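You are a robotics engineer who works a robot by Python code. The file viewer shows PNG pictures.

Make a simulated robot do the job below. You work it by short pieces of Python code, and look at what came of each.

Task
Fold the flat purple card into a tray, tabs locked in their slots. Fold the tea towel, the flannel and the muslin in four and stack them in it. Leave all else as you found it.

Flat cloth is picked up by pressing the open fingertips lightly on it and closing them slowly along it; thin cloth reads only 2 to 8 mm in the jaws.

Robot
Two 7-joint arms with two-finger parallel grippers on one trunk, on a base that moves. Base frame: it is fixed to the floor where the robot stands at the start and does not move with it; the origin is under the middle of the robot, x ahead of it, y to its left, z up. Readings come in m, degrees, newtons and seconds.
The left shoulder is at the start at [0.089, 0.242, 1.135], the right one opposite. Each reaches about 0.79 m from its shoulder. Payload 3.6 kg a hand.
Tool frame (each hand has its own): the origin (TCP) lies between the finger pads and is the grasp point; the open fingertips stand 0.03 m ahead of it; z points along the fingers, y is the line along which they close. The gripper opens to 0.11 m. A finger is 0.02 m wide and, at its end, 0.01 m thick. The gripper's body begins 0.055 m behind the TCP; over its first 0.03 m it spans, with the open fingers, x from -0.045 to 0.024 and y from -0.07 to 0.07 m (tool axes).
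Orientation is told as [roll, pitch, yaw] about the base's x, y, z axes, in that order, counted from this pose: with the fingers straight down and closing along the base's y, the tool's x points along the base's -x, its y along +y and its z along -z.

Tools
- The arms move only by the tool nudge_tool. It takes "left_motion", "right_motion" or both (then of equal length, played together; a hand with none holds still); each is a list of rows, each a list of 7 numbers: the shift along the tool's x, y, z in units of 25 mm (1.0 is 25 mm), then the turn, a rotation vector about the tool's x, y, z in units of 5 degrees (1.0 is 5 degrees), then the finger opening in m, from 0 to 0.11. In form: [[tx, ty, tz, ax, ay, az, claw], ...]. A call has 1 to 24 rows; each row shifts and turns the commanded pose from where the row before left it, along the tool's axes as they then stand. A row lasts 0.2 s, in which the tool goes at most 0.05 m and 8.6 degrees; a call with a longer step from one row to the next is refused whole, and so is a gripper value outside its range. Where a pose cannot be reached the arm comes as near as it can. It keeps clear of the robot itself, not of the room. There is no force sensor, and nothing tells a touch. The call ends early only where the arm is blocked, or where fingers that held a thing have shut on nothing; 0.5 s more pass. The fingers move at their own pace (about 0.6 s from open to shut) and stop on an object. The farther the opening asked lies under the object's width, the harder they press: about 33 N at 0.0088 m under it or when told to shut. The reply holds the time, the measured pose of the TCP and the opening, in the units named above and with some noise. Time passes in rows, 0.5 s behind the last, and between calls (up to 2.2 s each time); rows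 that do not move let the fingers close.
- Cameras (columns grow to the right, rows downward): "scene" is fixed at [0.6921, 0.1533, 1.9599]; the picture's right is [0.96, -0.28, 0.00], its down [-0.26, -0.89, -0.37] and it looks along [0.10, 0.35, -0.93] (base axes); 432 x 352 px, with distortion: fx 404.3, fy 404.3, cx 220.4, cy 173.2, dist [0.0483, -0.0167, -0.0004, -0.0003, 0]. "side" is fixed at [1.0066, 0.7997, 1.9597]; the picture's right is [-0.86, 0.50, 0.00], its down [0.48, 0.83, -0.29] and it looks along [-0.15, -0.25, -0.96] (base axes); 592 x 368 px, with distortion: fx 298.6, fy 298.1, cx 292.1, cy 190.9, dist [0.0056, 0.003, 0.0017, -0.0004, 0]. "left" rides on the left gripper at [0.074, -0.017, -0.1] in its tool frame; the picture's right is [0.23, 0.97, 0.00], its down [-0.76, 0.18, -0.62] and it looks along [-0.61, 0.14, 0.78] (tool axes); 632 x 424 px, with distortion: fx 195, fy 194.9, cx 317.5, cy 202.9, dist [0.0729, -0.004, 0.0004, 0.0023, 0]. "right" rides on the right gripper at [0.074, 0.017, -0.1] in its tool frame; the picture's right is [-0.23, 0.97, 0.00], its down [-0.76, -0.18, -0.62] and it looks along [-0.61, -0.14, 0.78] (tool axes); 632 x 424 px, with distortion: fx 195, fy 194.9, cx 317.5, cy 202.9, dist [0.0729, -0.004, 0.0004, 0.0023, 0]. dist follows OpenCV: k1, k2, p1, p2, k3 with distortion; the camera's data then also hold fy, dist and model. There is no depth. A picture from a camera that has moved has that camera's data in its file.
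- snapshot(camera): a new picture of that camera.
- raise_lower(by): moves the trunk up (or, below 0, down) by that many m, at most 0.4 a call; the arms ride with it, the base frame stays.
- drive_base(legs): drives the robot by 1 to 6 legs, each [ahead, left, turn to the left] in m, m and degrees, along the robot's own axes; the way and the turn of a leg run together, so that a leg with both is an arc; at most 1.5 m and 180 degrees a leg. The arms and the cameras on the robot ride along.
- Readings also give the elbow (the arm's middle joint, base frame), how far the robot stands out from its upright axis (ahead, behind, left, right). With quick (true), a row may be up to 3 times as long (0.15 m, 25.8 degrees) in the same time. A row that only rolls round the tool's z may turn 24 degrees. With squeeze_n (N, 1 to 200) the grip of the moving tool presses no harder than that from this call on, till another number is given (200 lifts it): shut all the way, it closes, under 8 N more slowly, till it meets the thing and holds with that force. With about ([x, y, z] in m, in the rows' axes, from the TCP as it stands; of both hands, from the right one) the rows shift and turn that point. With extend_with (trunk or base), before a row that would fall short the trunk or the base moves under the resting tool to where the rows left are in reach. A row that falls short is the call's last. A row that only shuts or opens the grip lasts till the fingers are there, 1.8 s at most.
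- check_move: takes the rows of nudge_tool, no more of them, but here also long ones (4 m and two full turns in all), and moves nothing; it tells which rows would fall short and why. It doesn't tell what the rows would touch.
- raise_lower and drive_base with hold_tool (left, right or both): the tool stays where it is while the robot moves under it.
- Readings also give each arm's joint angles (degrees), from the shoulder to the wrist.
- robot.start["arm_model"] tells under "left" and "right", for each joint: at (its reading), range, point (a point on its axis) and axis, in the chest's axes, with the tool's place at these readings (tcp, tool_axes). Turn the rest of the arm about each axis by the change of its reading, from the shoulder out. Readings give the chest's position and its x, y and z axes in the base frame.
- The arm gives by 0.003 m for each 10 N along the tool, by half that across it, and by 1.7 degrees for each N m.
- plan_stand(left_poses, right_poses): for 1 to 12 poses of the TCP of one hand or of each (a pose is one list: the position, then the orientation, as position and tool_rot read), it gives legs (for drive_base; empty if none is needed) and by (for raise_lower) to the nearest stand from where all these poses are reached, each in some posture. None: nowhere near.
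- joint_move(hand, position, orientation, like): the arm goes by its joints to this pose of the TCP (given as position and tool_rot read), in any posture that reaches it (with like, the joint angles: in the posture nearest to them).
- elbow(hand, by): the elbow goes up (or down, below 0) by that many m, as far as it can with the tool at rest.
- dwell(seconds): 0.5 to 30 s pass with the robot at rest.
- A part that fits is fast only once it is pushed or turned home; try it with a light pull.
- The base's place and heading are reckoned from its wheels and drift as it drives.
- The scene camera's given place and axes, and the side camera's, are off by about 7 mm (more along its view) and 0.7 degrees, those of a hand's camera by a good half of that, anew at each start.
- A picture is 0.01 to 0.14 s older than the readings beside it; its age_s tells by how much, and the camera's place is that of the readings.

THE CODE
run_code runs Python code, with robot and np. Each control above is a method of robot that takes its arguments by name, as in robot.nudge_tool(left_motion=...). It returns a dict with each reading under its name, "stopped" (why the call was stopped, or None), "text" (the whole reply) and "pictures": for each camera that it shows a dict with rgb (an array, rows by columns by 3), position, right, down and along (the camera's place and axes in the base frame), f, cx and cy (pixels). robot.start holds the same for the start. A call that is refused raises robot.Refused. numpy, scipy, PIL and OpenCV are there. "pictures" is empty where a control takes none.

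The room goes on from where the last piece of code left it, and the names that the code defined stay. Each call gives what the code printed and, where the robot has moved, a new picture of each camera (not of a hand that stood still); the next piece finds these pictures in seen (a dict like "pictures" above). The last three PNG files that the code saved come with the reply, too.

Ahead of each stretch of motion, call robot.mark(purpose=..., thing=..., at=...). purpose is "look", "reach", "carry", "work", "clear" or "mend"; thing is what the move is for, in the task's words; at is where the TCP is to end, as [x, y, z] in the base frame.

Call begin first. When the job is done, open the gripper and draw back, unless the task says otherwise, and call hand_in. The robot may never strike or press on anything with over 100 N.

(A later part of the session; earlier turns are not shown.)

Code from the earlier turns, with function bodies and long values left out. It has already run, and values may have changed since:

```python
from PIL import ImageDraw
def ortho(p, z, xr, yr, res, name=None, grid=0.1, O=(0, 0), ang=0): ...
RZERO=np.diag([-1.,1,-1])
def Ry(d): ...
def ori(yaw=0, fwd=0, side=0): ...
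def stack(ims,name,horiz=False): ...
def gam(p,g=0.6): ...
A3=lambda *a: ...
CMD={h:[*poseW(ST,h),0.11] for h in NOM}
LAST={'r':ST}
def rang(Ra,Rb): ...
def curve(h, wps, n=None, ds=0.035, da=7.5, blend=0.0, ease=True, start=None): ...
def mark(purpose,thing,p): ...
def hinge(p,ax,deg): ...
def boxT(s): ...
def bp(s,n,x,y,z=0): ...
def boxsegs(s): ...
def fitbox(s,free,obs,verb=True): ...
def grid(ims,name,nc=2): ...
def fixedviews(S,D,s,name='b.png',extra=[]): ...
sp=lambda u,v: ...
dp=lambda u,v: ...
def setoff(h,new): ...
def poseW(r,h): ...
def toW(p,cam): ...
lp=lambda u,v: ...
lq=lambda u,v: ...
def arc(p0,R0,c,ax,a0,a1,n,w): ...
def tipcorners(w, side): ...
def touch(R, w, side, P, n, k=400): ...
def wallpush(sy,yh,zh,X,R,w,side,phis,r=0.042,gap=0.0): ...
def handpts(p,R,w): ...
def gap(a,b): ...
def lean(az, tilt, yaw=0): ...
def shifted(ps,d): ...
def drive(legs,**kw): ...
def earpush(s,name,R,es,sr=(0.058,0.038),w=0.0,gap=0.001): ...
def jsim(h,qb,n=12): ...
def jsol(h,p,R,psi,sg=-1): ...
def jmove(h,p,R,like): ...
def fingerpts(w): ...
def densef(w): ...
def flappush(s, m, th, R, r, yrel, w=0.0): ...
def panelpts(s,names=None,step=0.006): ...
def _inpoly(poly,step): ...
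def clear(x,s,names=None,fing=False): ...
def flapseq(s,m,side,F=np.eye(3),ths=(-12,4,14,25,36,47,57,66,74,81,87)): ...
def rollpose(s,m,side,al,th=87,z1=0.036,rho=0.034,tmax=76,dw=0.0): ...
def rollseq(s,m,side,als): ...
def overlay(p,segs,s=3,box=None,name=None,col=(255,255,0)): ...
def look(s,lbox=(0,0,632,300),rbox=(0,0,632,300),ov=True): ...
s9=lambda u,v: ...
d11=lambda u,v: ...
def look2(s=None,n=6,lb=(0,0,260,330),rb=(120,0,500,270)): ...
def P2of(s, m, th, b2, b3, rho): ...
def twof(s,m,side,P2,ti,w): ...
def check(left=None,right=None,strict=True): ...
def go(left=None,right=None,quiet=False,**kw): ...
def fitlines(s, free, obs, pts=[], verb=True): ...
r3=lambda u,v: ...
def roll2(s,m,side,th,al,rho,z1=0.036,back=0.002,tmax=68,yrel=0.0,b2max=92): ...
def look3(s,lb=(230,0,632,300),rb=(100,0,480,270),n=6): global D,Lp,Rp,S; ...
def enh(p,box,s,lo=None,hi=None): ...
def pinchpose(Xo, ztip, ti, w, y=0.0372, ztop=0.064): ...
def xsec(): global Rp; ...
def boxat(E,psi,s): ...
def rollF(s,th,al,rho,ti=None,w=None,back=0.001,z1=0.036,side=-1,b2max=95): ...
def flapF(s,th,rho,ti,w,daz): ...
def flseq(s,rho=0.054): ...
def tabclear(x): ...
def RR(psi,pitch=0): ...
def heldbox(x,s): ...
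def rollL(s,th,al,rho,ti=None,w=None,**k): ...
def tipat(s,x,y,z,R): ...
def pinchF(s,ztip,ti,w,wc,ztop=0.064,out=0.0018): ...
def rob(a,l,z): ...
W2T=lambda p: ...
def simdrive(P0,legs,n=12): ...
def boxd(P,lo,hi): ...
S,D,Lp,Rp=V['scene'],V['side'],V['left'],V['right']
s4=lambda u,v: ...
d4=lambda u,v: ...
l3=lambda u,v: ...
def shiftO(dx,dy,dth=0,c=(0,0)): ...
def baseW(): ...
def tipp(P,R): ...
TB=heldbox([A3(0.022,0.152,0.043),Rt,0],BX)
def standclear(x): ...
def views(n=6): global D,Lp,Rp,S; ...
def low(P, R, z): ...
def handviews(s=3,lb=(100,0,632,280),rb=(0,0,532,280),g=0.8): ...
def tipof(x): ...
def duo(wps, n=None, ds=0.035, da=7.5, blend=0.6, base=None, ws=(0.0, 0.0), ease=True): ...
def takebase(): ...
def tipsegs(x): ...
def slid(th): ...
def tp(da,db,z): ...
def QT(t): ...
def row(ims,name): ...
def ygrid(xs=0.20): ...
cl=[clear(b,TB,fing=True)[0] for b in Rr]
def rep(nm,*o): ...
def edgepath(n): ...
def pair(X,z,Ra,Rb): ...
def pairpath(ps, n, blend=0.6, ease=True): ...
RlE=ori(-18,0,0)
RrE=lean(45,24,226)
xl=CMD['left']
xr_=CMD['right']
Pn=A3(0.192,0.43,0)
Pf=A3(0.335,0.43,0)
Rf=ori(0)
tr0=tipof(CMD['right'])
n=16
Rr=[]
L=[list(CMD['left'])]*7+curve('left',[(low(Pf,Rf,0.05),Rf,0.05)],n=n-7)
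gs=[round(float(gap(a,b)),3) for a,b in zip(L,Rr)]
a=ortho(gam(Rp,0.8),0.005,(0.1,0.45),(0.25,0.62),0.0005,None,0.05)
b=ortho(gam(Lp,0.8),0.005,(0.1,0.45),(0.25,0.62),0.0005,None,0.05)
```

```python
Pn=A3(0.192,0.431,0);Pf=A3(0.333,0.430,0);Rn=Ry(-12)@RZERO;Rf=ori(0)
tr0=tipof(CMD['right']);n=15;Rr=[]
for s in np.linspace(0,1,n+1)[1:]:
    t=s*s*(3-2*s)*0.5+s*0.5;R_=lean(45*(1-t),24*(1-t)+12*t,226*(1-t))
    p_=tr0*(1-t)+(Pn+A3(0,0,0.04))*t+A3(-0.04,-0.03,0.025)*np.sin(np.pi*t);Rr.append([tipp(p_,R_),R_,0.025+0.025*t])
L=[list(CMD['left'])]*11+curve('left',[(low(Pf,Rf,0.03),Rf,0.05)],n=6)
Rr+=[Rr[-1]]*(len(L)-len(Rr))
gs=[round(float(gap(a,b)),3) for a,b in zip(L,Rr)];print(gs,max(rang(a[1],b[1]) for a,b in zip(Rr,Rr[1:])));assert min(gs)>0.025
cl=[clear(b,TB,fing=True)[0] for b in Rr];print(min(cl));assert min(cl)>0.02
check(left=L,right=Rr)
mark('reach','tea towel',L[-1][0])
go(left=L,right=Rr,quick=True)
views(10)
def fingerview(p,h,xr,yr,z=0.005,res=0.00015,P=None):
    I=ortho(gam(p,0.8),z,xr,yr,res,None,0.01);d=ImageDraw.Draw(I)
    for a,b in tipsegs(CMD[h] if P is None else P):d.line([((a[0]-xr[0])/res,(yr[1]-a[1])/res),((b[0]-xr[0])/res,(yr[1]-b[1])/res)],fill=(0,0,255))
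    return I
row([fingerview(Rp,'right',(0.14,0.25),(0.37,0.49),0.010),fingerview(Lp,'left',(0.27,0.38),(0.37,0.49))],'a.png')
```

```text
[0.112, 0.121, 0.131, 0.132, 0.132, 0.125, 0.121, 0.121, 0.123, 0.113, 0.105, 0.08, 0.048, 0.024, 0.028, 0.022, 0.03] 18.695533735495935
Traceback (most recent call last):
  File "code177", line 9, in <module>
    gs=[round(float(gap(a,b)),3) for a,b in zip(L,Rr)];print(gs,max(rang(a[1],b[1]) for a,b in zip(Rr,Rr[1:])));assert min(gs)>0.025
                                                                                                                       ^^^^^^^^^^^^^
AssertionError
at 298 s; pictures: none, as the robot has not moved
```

```python
Rn=Ry(-15)@RZERO;Pn=A3(0.194,0.431,0)
n=15;Rr=[]
for s in np.linspace(0,1,n+1)[1:]:
    t=s*s*(3-2*s)*0.5+s*0.5;R_=lean(45*(1-t),24*(1-t)+15*t,226*(1-t))
    p_=tr0*(1-t)+(Pn+A3(0,0,0.04))*t+A3(-0.04,-0.03,0.025)*np.sin(np.pi*t);Rr.append([tipp(p_,R_),R_,0.025+0.025*t])
L=[list(CMD['left'])]*11+curve('left',[(low(A3(0.345,0.48,0),Rf,0.055),ori(-4),0.04),(low(Pf+A3(0.004,0,0),Rf,0.03),Rf,0.05)],n=6,blend=0.5)
Rr+=[Rr[-1]]*(len(L)-len(Rr))
gs=[round(float(gap(a,b)),3) for a,b in zip(L,Rr)];print(gs,max(rang(a[1],b[1]) for a,b in zip(Rr,Rr[1:])));assert min(gs)>0.025
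cl=[clear(b,TB,fing=True)[0] for b in Rr];print(min(cl));assert min(cl)>0.02
check(left=L,right=Rr)
mark('reach','tea towel',L[-1][0])
go(left=L,right=Rr,quick=True)
views(10)
def fingerview(p,h,xr,yr,z=0.005,res=0.00015,P=None):
    I=ortho(gam(p,0.8),z,xr,yr,res,None,0.01);d=ImageDraw.Draw(I)
    for a,b in tipsegs(CMD[h] if P is None else P):d.line([((a[0]-xr[0])/res,(yr[1]-a[1])/res),((b[0]-xr[0])/res,(yr[1]-b[1])/res)],fill=(0,0,255))
    return I
row([fingerview(Rp,'right',(0.14,0.25),(0.37,0.49),0.010),fingerview(Lp,'left',(0.27,0.38),(0.37,0.49))],'a.png')
```

```text
[0.113, 0.121, 0.132, 0.133, 0.133, 0.126, 0.123, 0.123, 0.125, 0.115, 0.106, 0.082, 0.054, 0.043, 0.041, 0.034, 0.036] 18.658423943255617
0.034
check 17 every row is in reach
 l p [0.3383 0.4284 0.06  ] err mm [ 1.3 -1.6 -0. ] rot [0.2 0.  0. ] w 0.0504 q [  85   17  -78   50  107 -105   65]
 r p [0.187 0.432 0.068] err mm [ 0.8  1.  -1. ] rot [-0.1 -0.   0.2] w 0.0489 q [  80  -22  -84   57   85 -106  112]
at 302 s; pictures: scene, right, left, side, a.png
```

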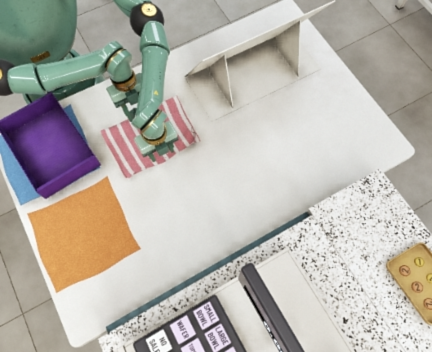

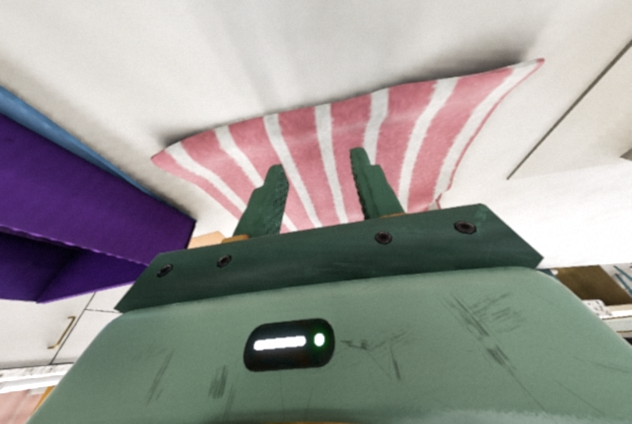

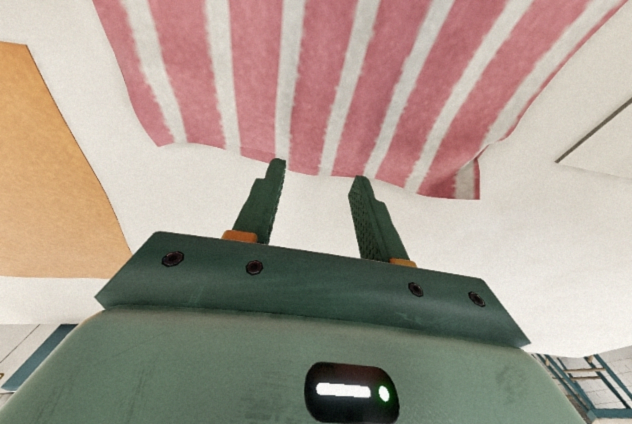

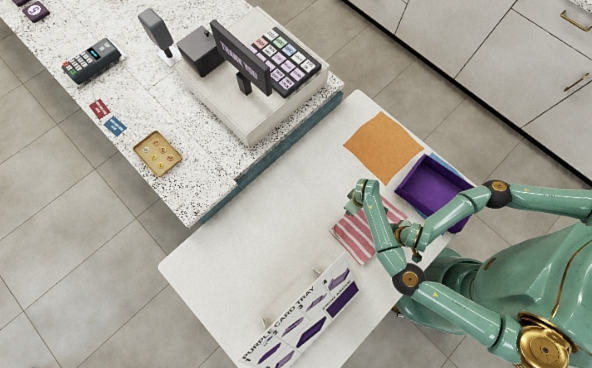

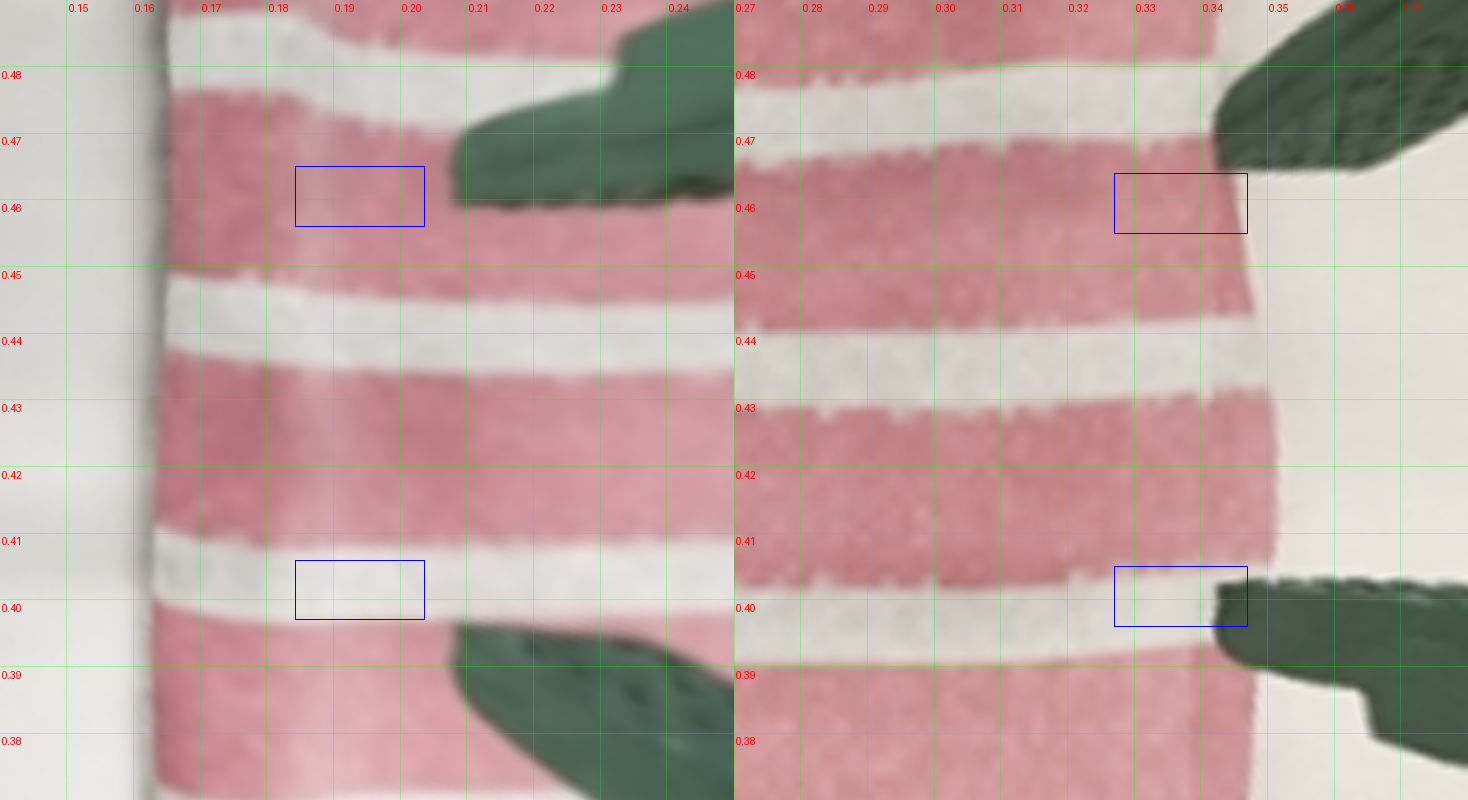

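```python
Pf=A3(0.330,0.4315,0);Pn=A3(0.192,0.433,0)
L=[[low(Pf,Rf,z),Rf,0.05] for z in (0.02,0.011,0.006,0.004)]
Rr=[[low(Pn,Rn,z),Rn,0.05] for z in (0.026,0.014,0.006,0.003)]
gs=[round(float(gap(a,b)),3) for a,b in zip(L,Rr)];print(gs);assert min(gs)>0.028
mark('work','tea towel',L[-1][0])
ws=(0.05,0.045,0.039,0.033,0.027,0.021,0.015,0.008,0.0,0.0)
L+=[[low(Pf,Rf,0.004),Rf,w] for w in ws]
Rr+=[[low(Pn,Rn,0.003),Rn,w] for w in ws]
go(left=L,right=Rr)
views()
stack([overlay(gam(Lp,0.8),[],4,(130,40,510,240)),overlay(gam(Rp,0.8),[],4,(130,60,510,240))],'d.png')
```

```text
[0.032, 0.032, 0.033, 0.033]
 l p [0.3313 0.43   0.036 ] err mm [ 1.3 -1.5  2. ] rot [-0.   0.1  0. ] w 0.0030 q [  82   17  -78   51  104 -102   64]
 r p [0.1847 0.4342 0.0354] err mm [0.5 1.2 1. ] rot [-0.   0.   0.2] w 0.0051 q [  76  -23  -86   53   81 -101  109]
at 311 s; pictures: scene, right, left, side, d.png
```

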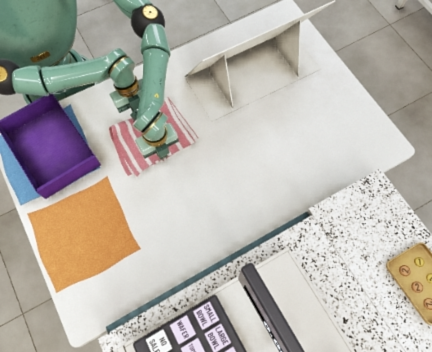

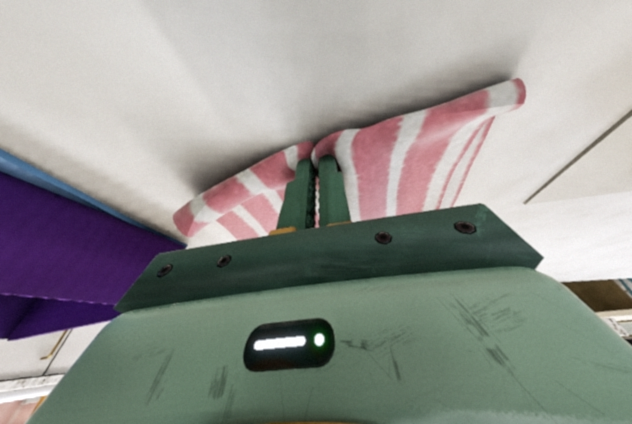

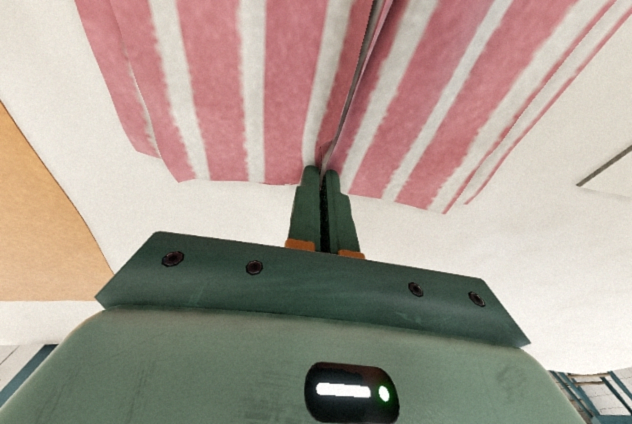

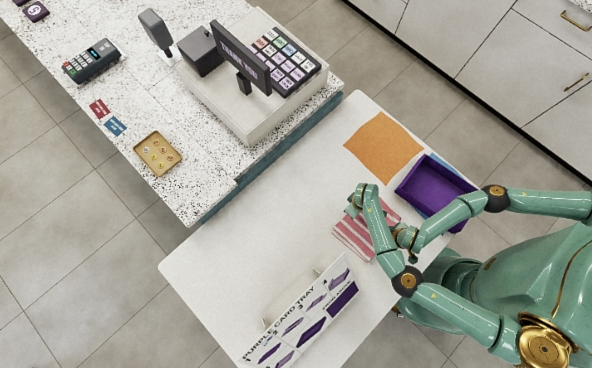

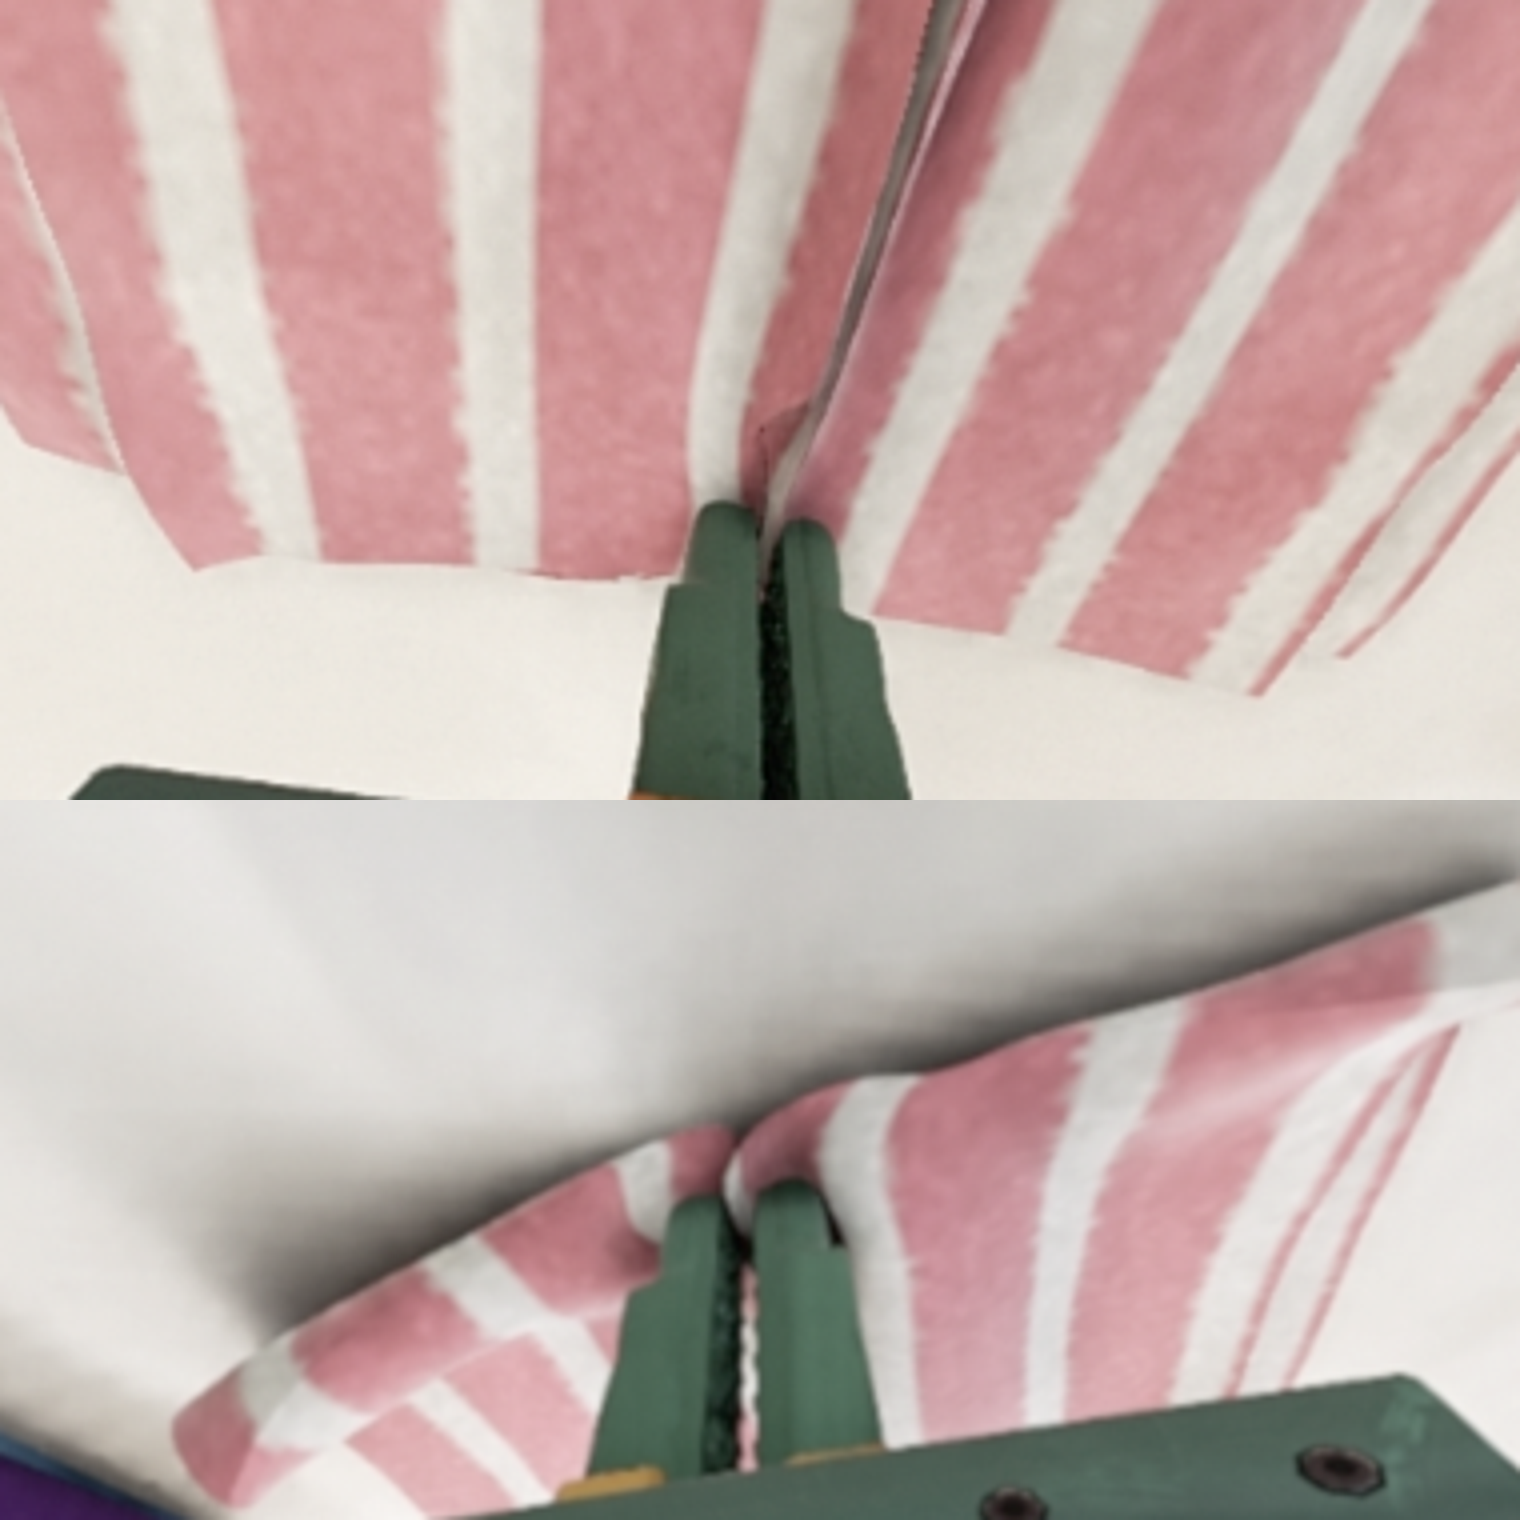

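```python
views(10)
a=ortho(gam(S,0.8),0.004,(0.1,0.45),(0.25,0.62),0.0005,None,0.05)
b=ortho(gam(D,0.8),0.004,(0.1,0.45),(0.25,0.62),0.0005,None,0.05)
row([a,b],'b.png')
a=ortho(gam(Rp,0.8),0.004,(0.1,0.45),(0.25,0.62),0.0005,None,0.05)
b=ortho(gam(Lp,0.8),0.004,(0.1,0.45),(0.25,0.62),0.0005,None,0.05)
row([a,b],'a.png')
overlay(gam(Lp,0.8),[],12,(260,120,390,215),'d.png')
```

```text
at 311 s; pictures: b.png, a.png, d.png
```

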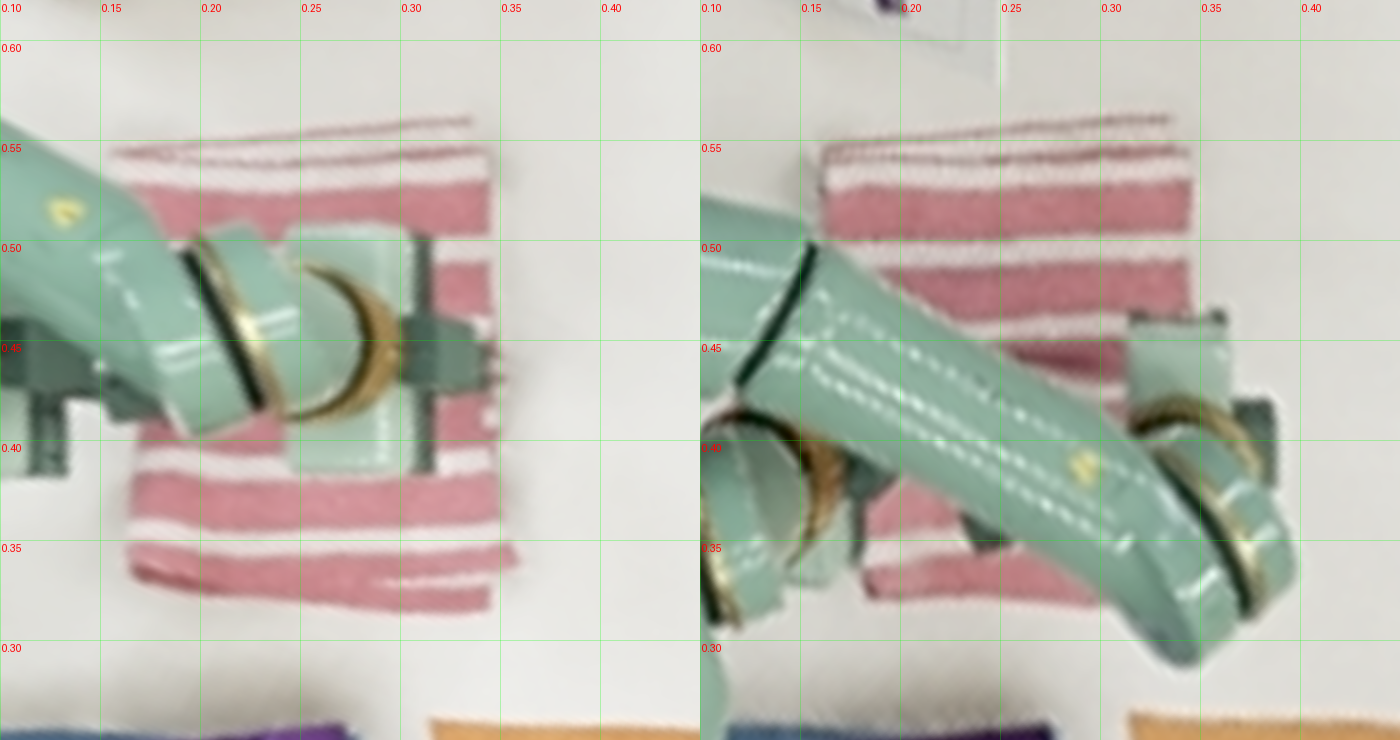

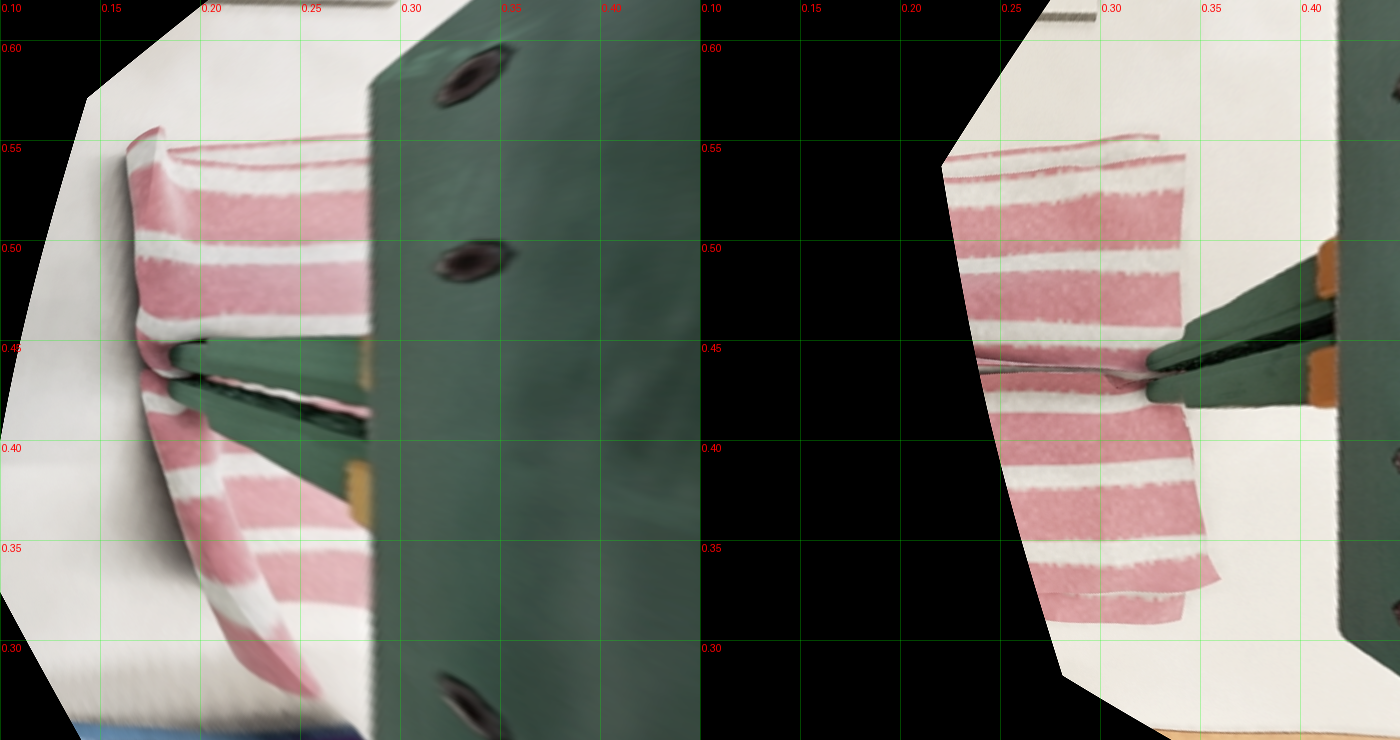

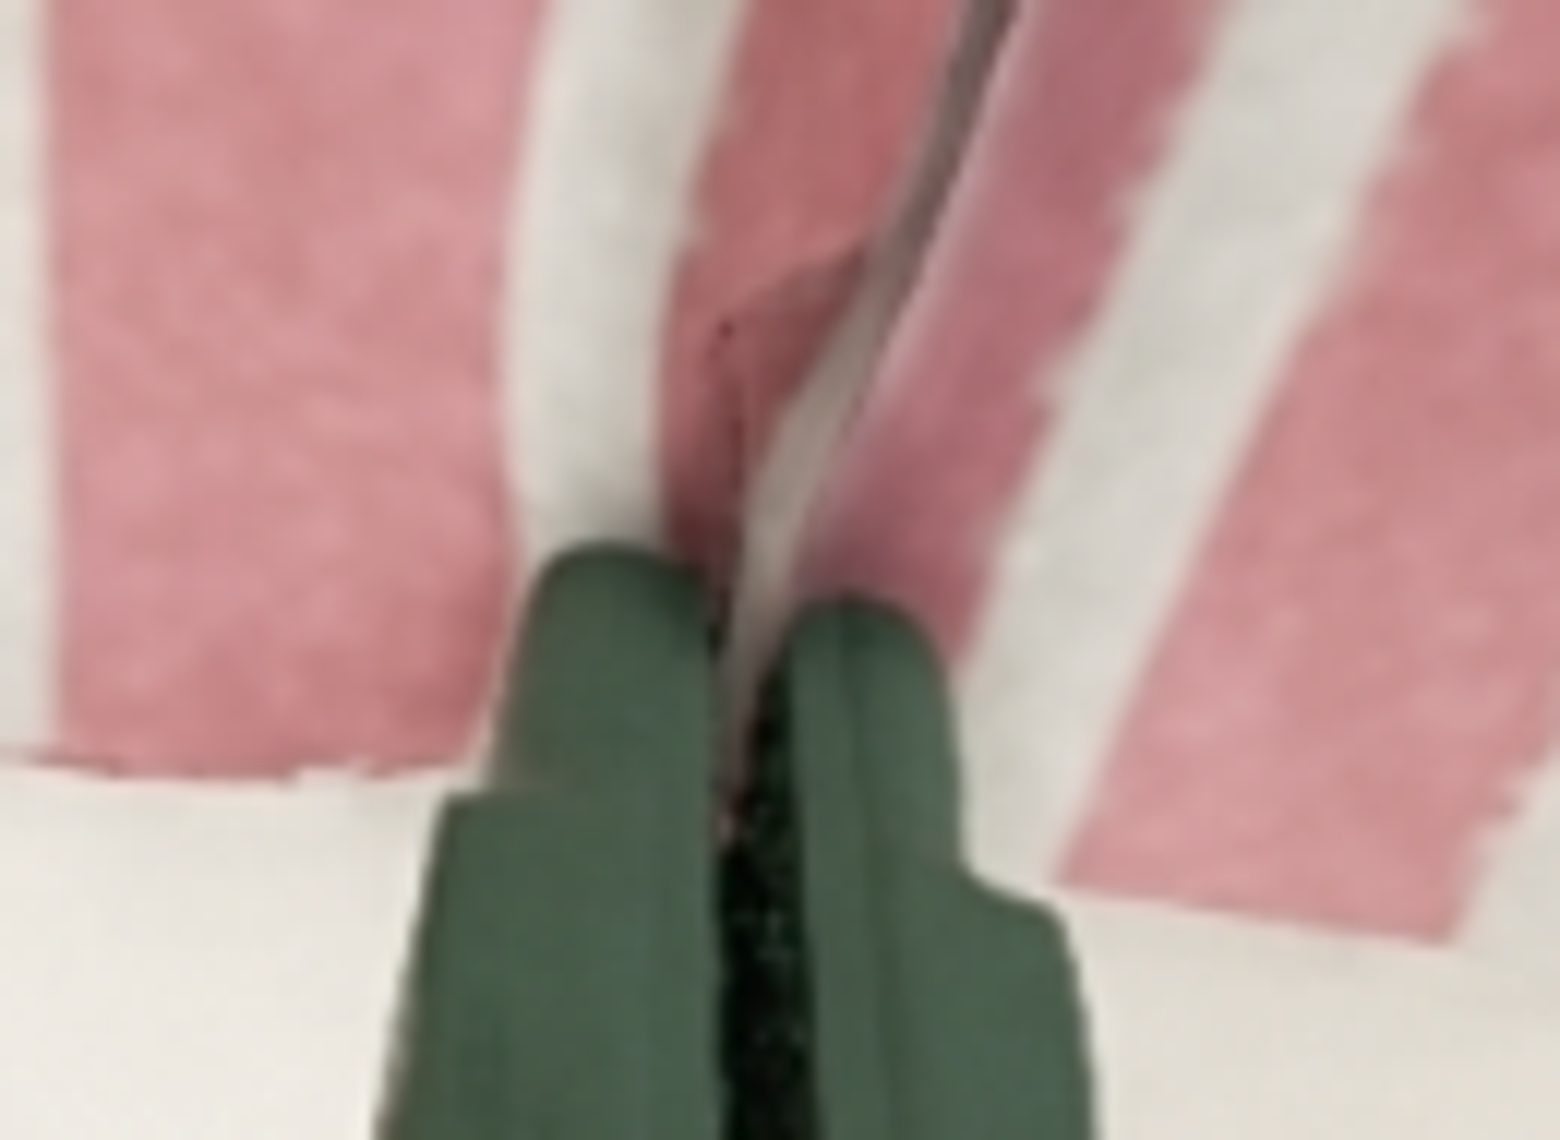

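```python
mark('mend','tea towel',low(Pf,Rf,0.004))
L=[[low(Pf,Rf,0.0045),Rf,w] for w in (0.013,0.022,0.031,0.040,0.047,0.047)]
L+=[[low(Pf,Rf,0.012),Rf,0.047],[low(Pf,Rf,0.014),Rf,0.09],[low(Pf,Rf,0.012),Rf,0.09]]
go(left=L)
views(10)
a=ortho(gam(S,0.8),0.004,(0.1,0.45),(0.25,0.62),0.0005,None,0.05)
b=ortho(gam(Lp,0.8),0.004,(0.1,0.45),(0.25,0.62),0.0005,None,0.05)
row([a,b],'b.png')
fingerview(Lp,'left',(0.25,0.38),(0.35,0.51),res=0.00018).save('a.png')
```

```text
l p [0.3314 0.4306 0.0422] err mm [ 1.4 -0.9  0.2] rot [-0.1  0.3  0. ] w 0.0903 q [  83   18  -77   52  105 -103   64]
at 315 s; pictures: scene, left, side, b.png, a.png
```

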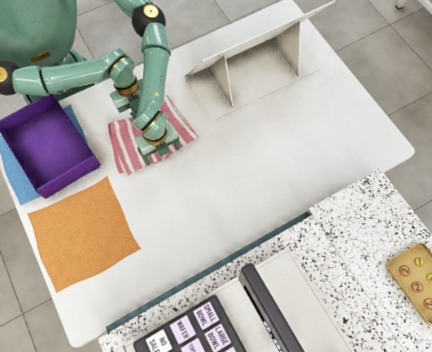

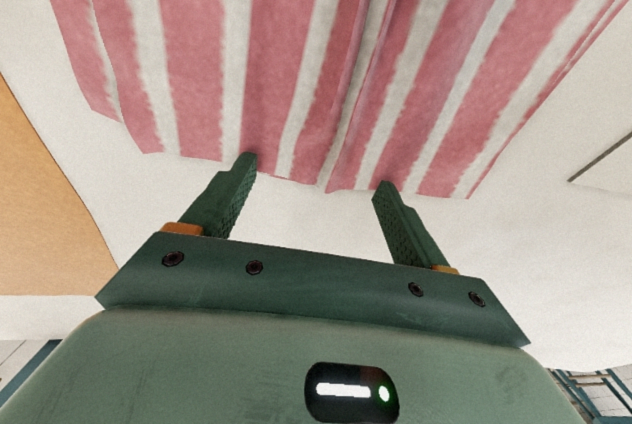

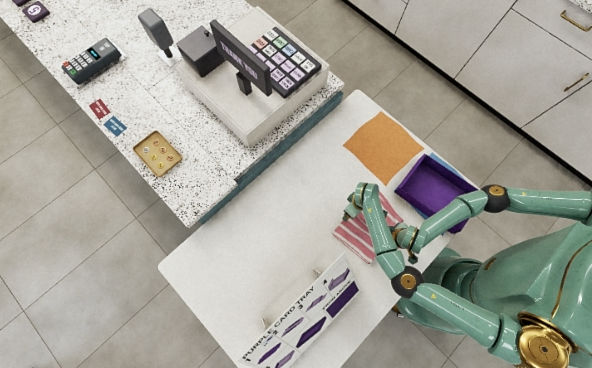

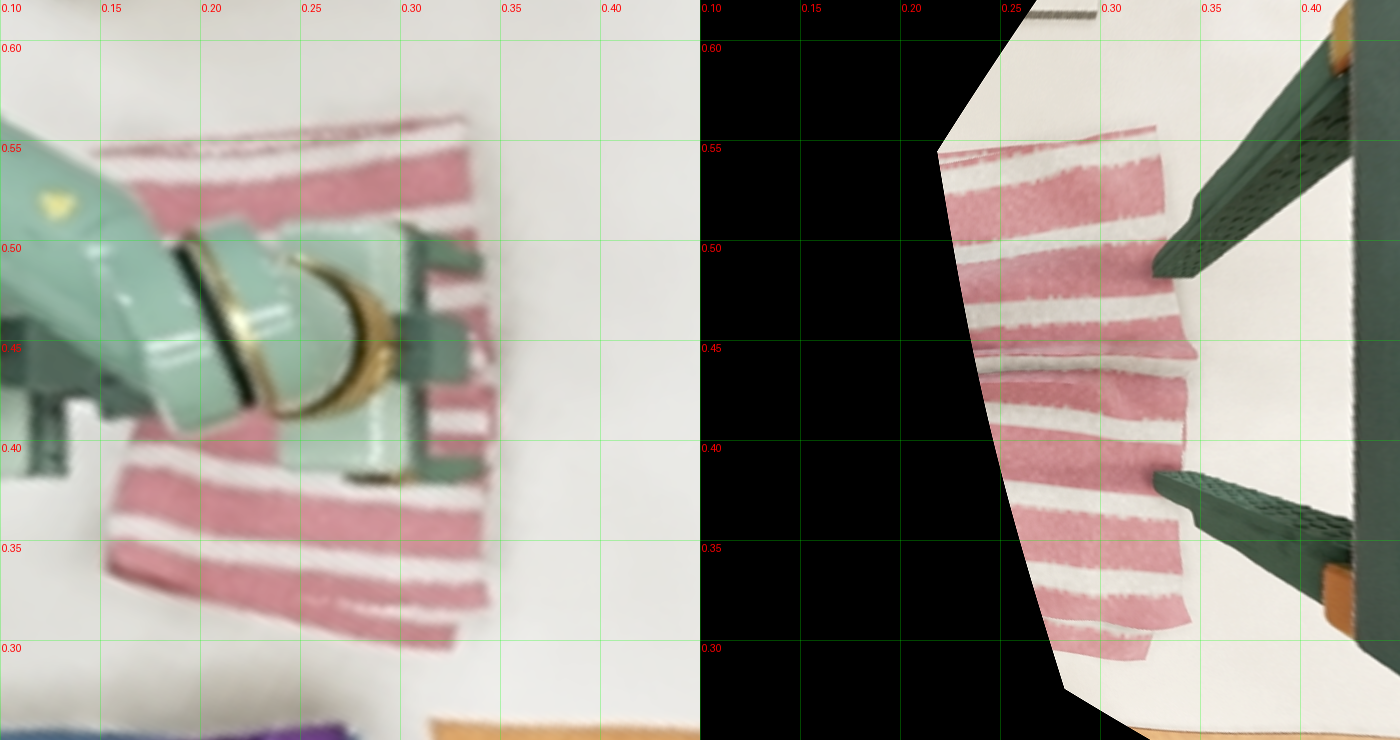

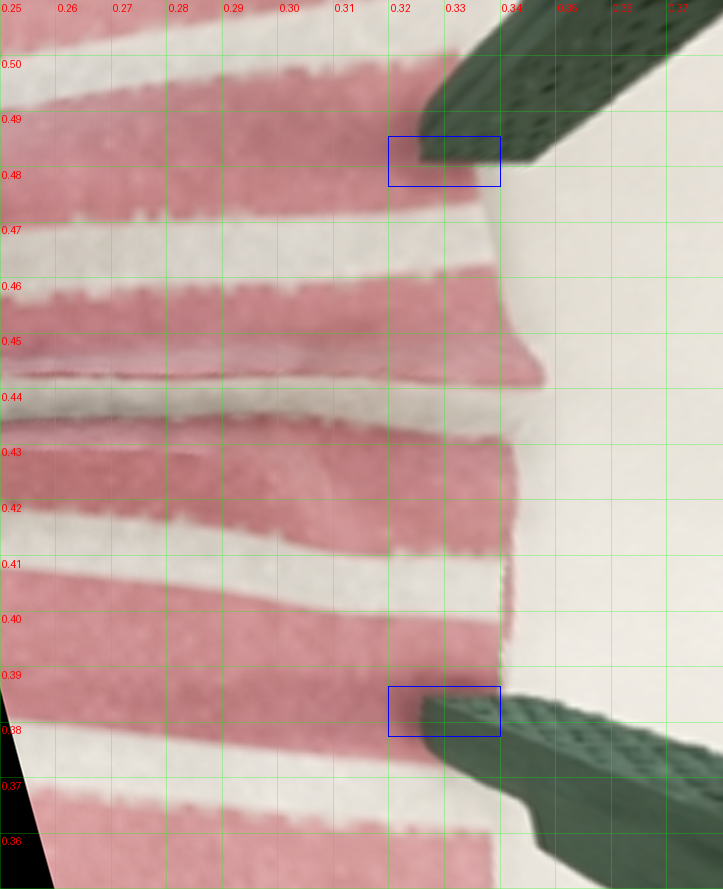

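```python
Pf=A3(0.323,0.4315,0)
L=[[low(Pf,Rf,z),Rf,0.09] for z in (0.007,0.003,0.002)]+[[low(Pf,Rf,0.002),Rf,w] for w in(0.084,0.077,0.07,0.063,0.056)]
Rr=[[low(Pn,Rn,z),Rn,0.0] for z in (0.005,0.008,0.013,0.018,0.021,0.023,0.024,0.025)]
gs=[round(float(gap(a,b)),3) for a,b in zip(L,Rr)];print(gs);assert min(gs)>0.02
mark('work','tea towel',L[-1][0])
go(left=L,right=Rr)
views(10)
a=ortho(gam(S,0.8),0.004,(0.1,0.45),(0.25,0.62),0.0005,None,0.05)
b=ortho(gam(Lp,0.8),0.004,(0.1,0.45),(0.25,0.62),0.0005,None,0.05)
row([a,b],'b.png')
stack([overlay(gam(Lp,0.8),[],3,(80,0,560,240)),overlay(gam(Rp,0.8),[],3,(80,40,560,240))],'d.png')
```

```text
[0.028, 0.026, 0.026, 0.027, 0.028, 0.029, 0.029, 0.029]
 l p [0.3249 0.4295 0.0353] err mm [ 1.9 -2.   3.3] rot [-0.5 -0.3  0. ] w 0.0552 q [  82   19  -78   55  104 -102   65]
 r p [0.1849 0.4345 0.0558] err mm [ 0.7  1.5 -0.6] rot [-0.   0.1  0.1] w 0.0021 q [  78  -23  -85   55   83 -104  111]
at 317 s; pictures: scene, right, left, side, b.png, d.png
```

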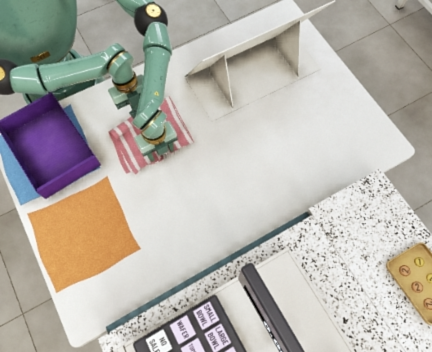

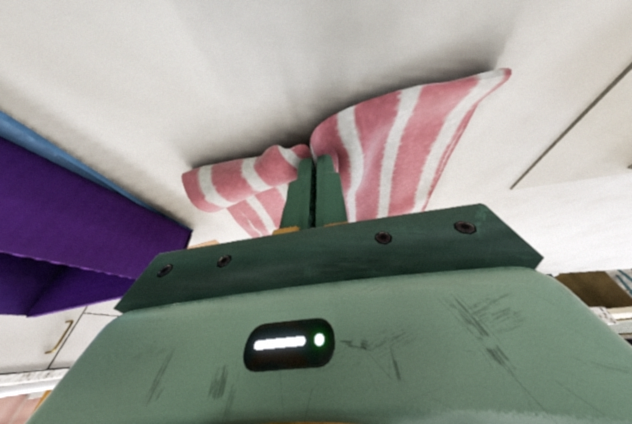

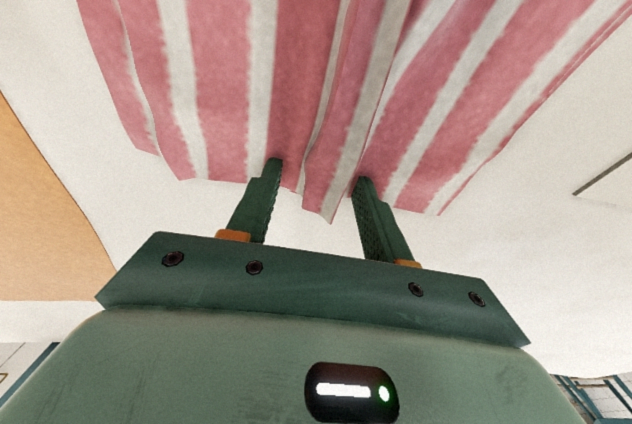

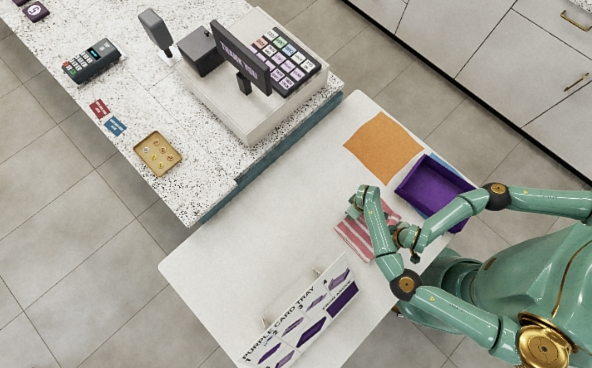

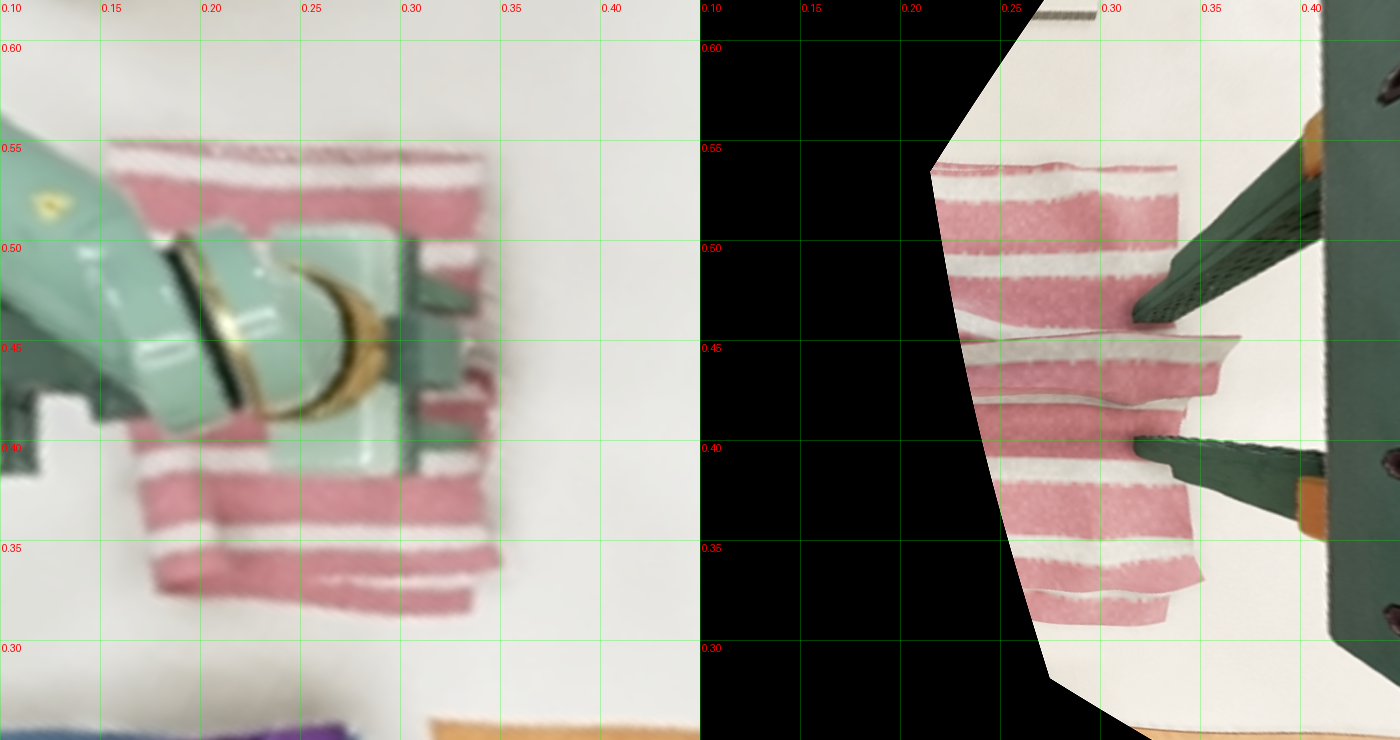

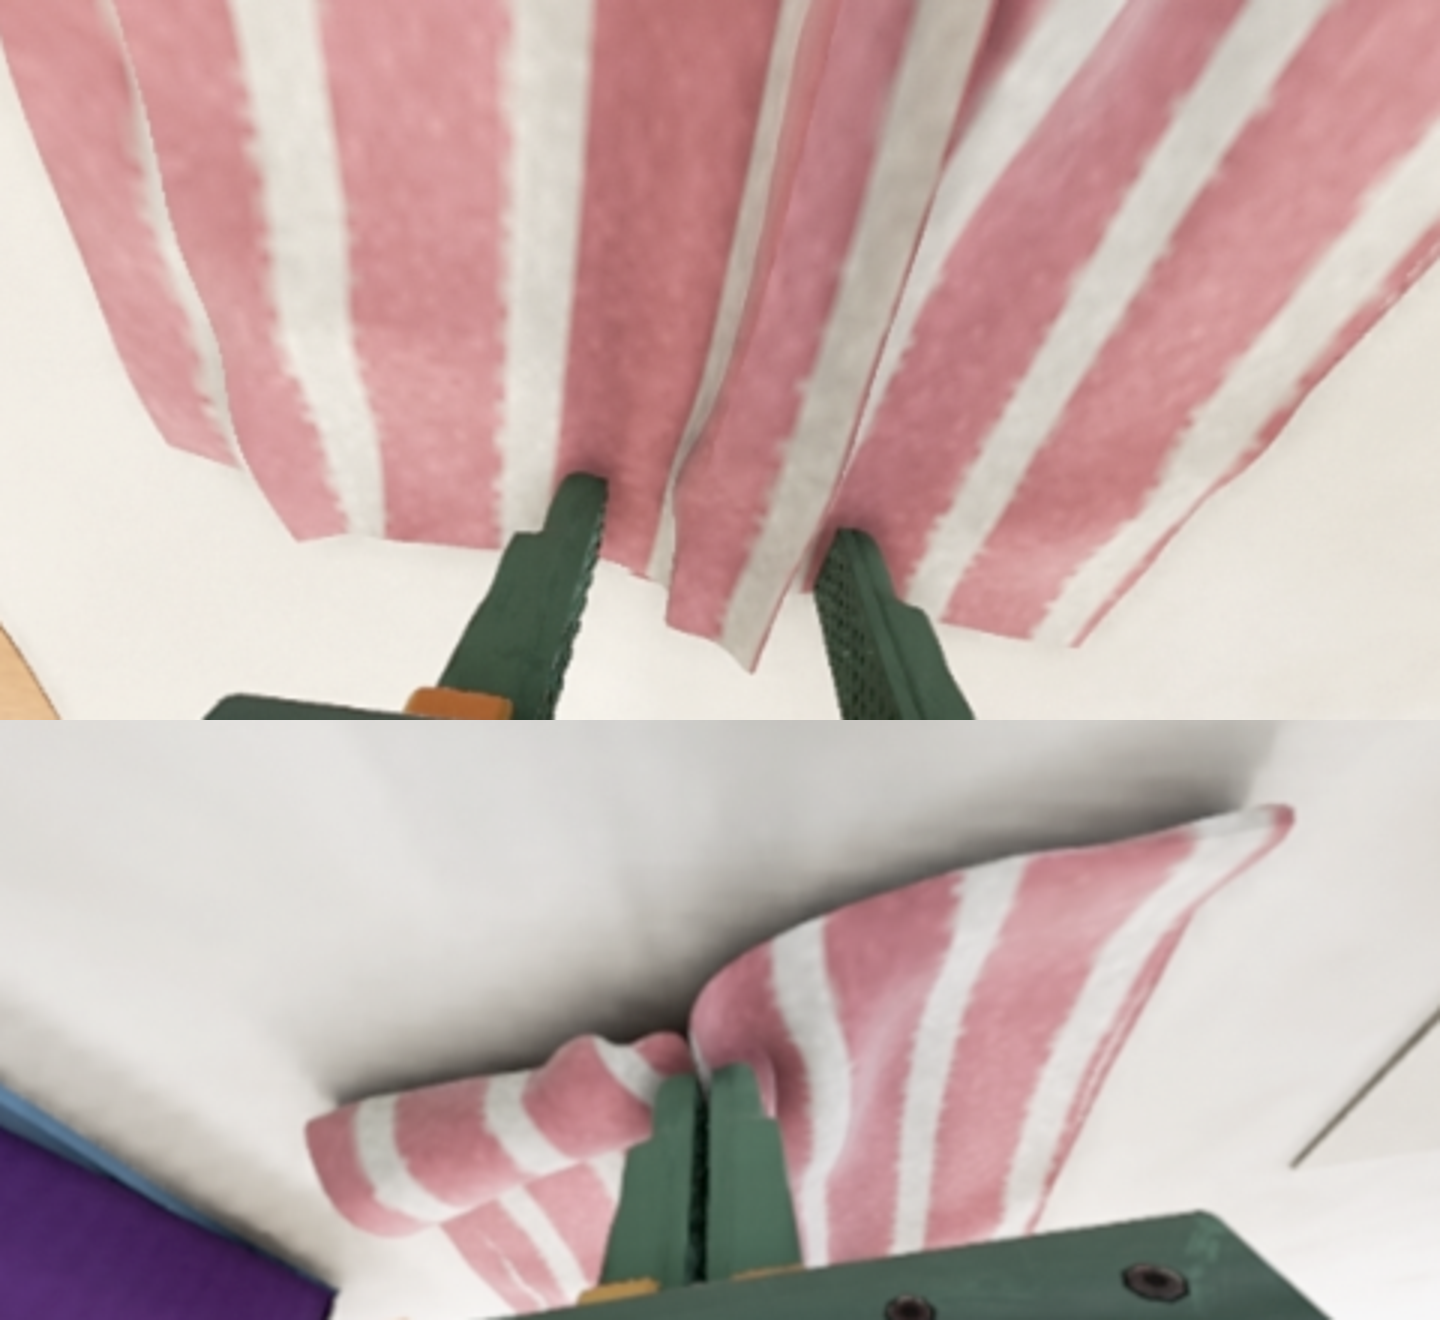

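```python
L=[[low(Pf,Rf,0.002),Rf,w] for w in(0.048,0.04,0.032,0.024,0.016,0.008,0.0,0.0)]
go(left=L)
views(6)
stack([overlay(gam(Lp,0.8),[],3,(80,0,560,240)),overlay(gam(Rp,0.8),[],3,(80,40,560,240))],'a.png')
if LAST['r']['left_gripper_width']<0.0065:
    L=[[low(Pf,Rf,z),Rf,0.0] for z in(0.01,0.02,0.03,0.035)];Rr=[[low(Pn,Rn,z),Rn,0.0] for z in(0.03,0.04,0.05,0.055)]
    go(left=L,right=Rr)
    views(10)
    a=ortho(gam(S,0.8),0.004,(0.1,0.45),(0.25,0.62),0.0005,None,0.05)
    b=ortho(gam(D,0.8),0.004,(0.1,0.45),(0.25,0.62),0.0005,None,0.05)
    row([a,b],'b.png')
    stack([overlay(gam(Lp,0.8),[],3,(80,0,560,240)),overlay(gam(Rp,0.8),[],3,(80,40,560,240))],'d.png')
```

```text
l p [0.3249 0.4295 0.0353] err mm [ 1.9 -2.   3.3] rot [-0.4 -0.3  0. ] w 0.0123 q [  82   19  -78   55  104 -102   65]
at 320 s; pictures: scene, left, side, a.png
```

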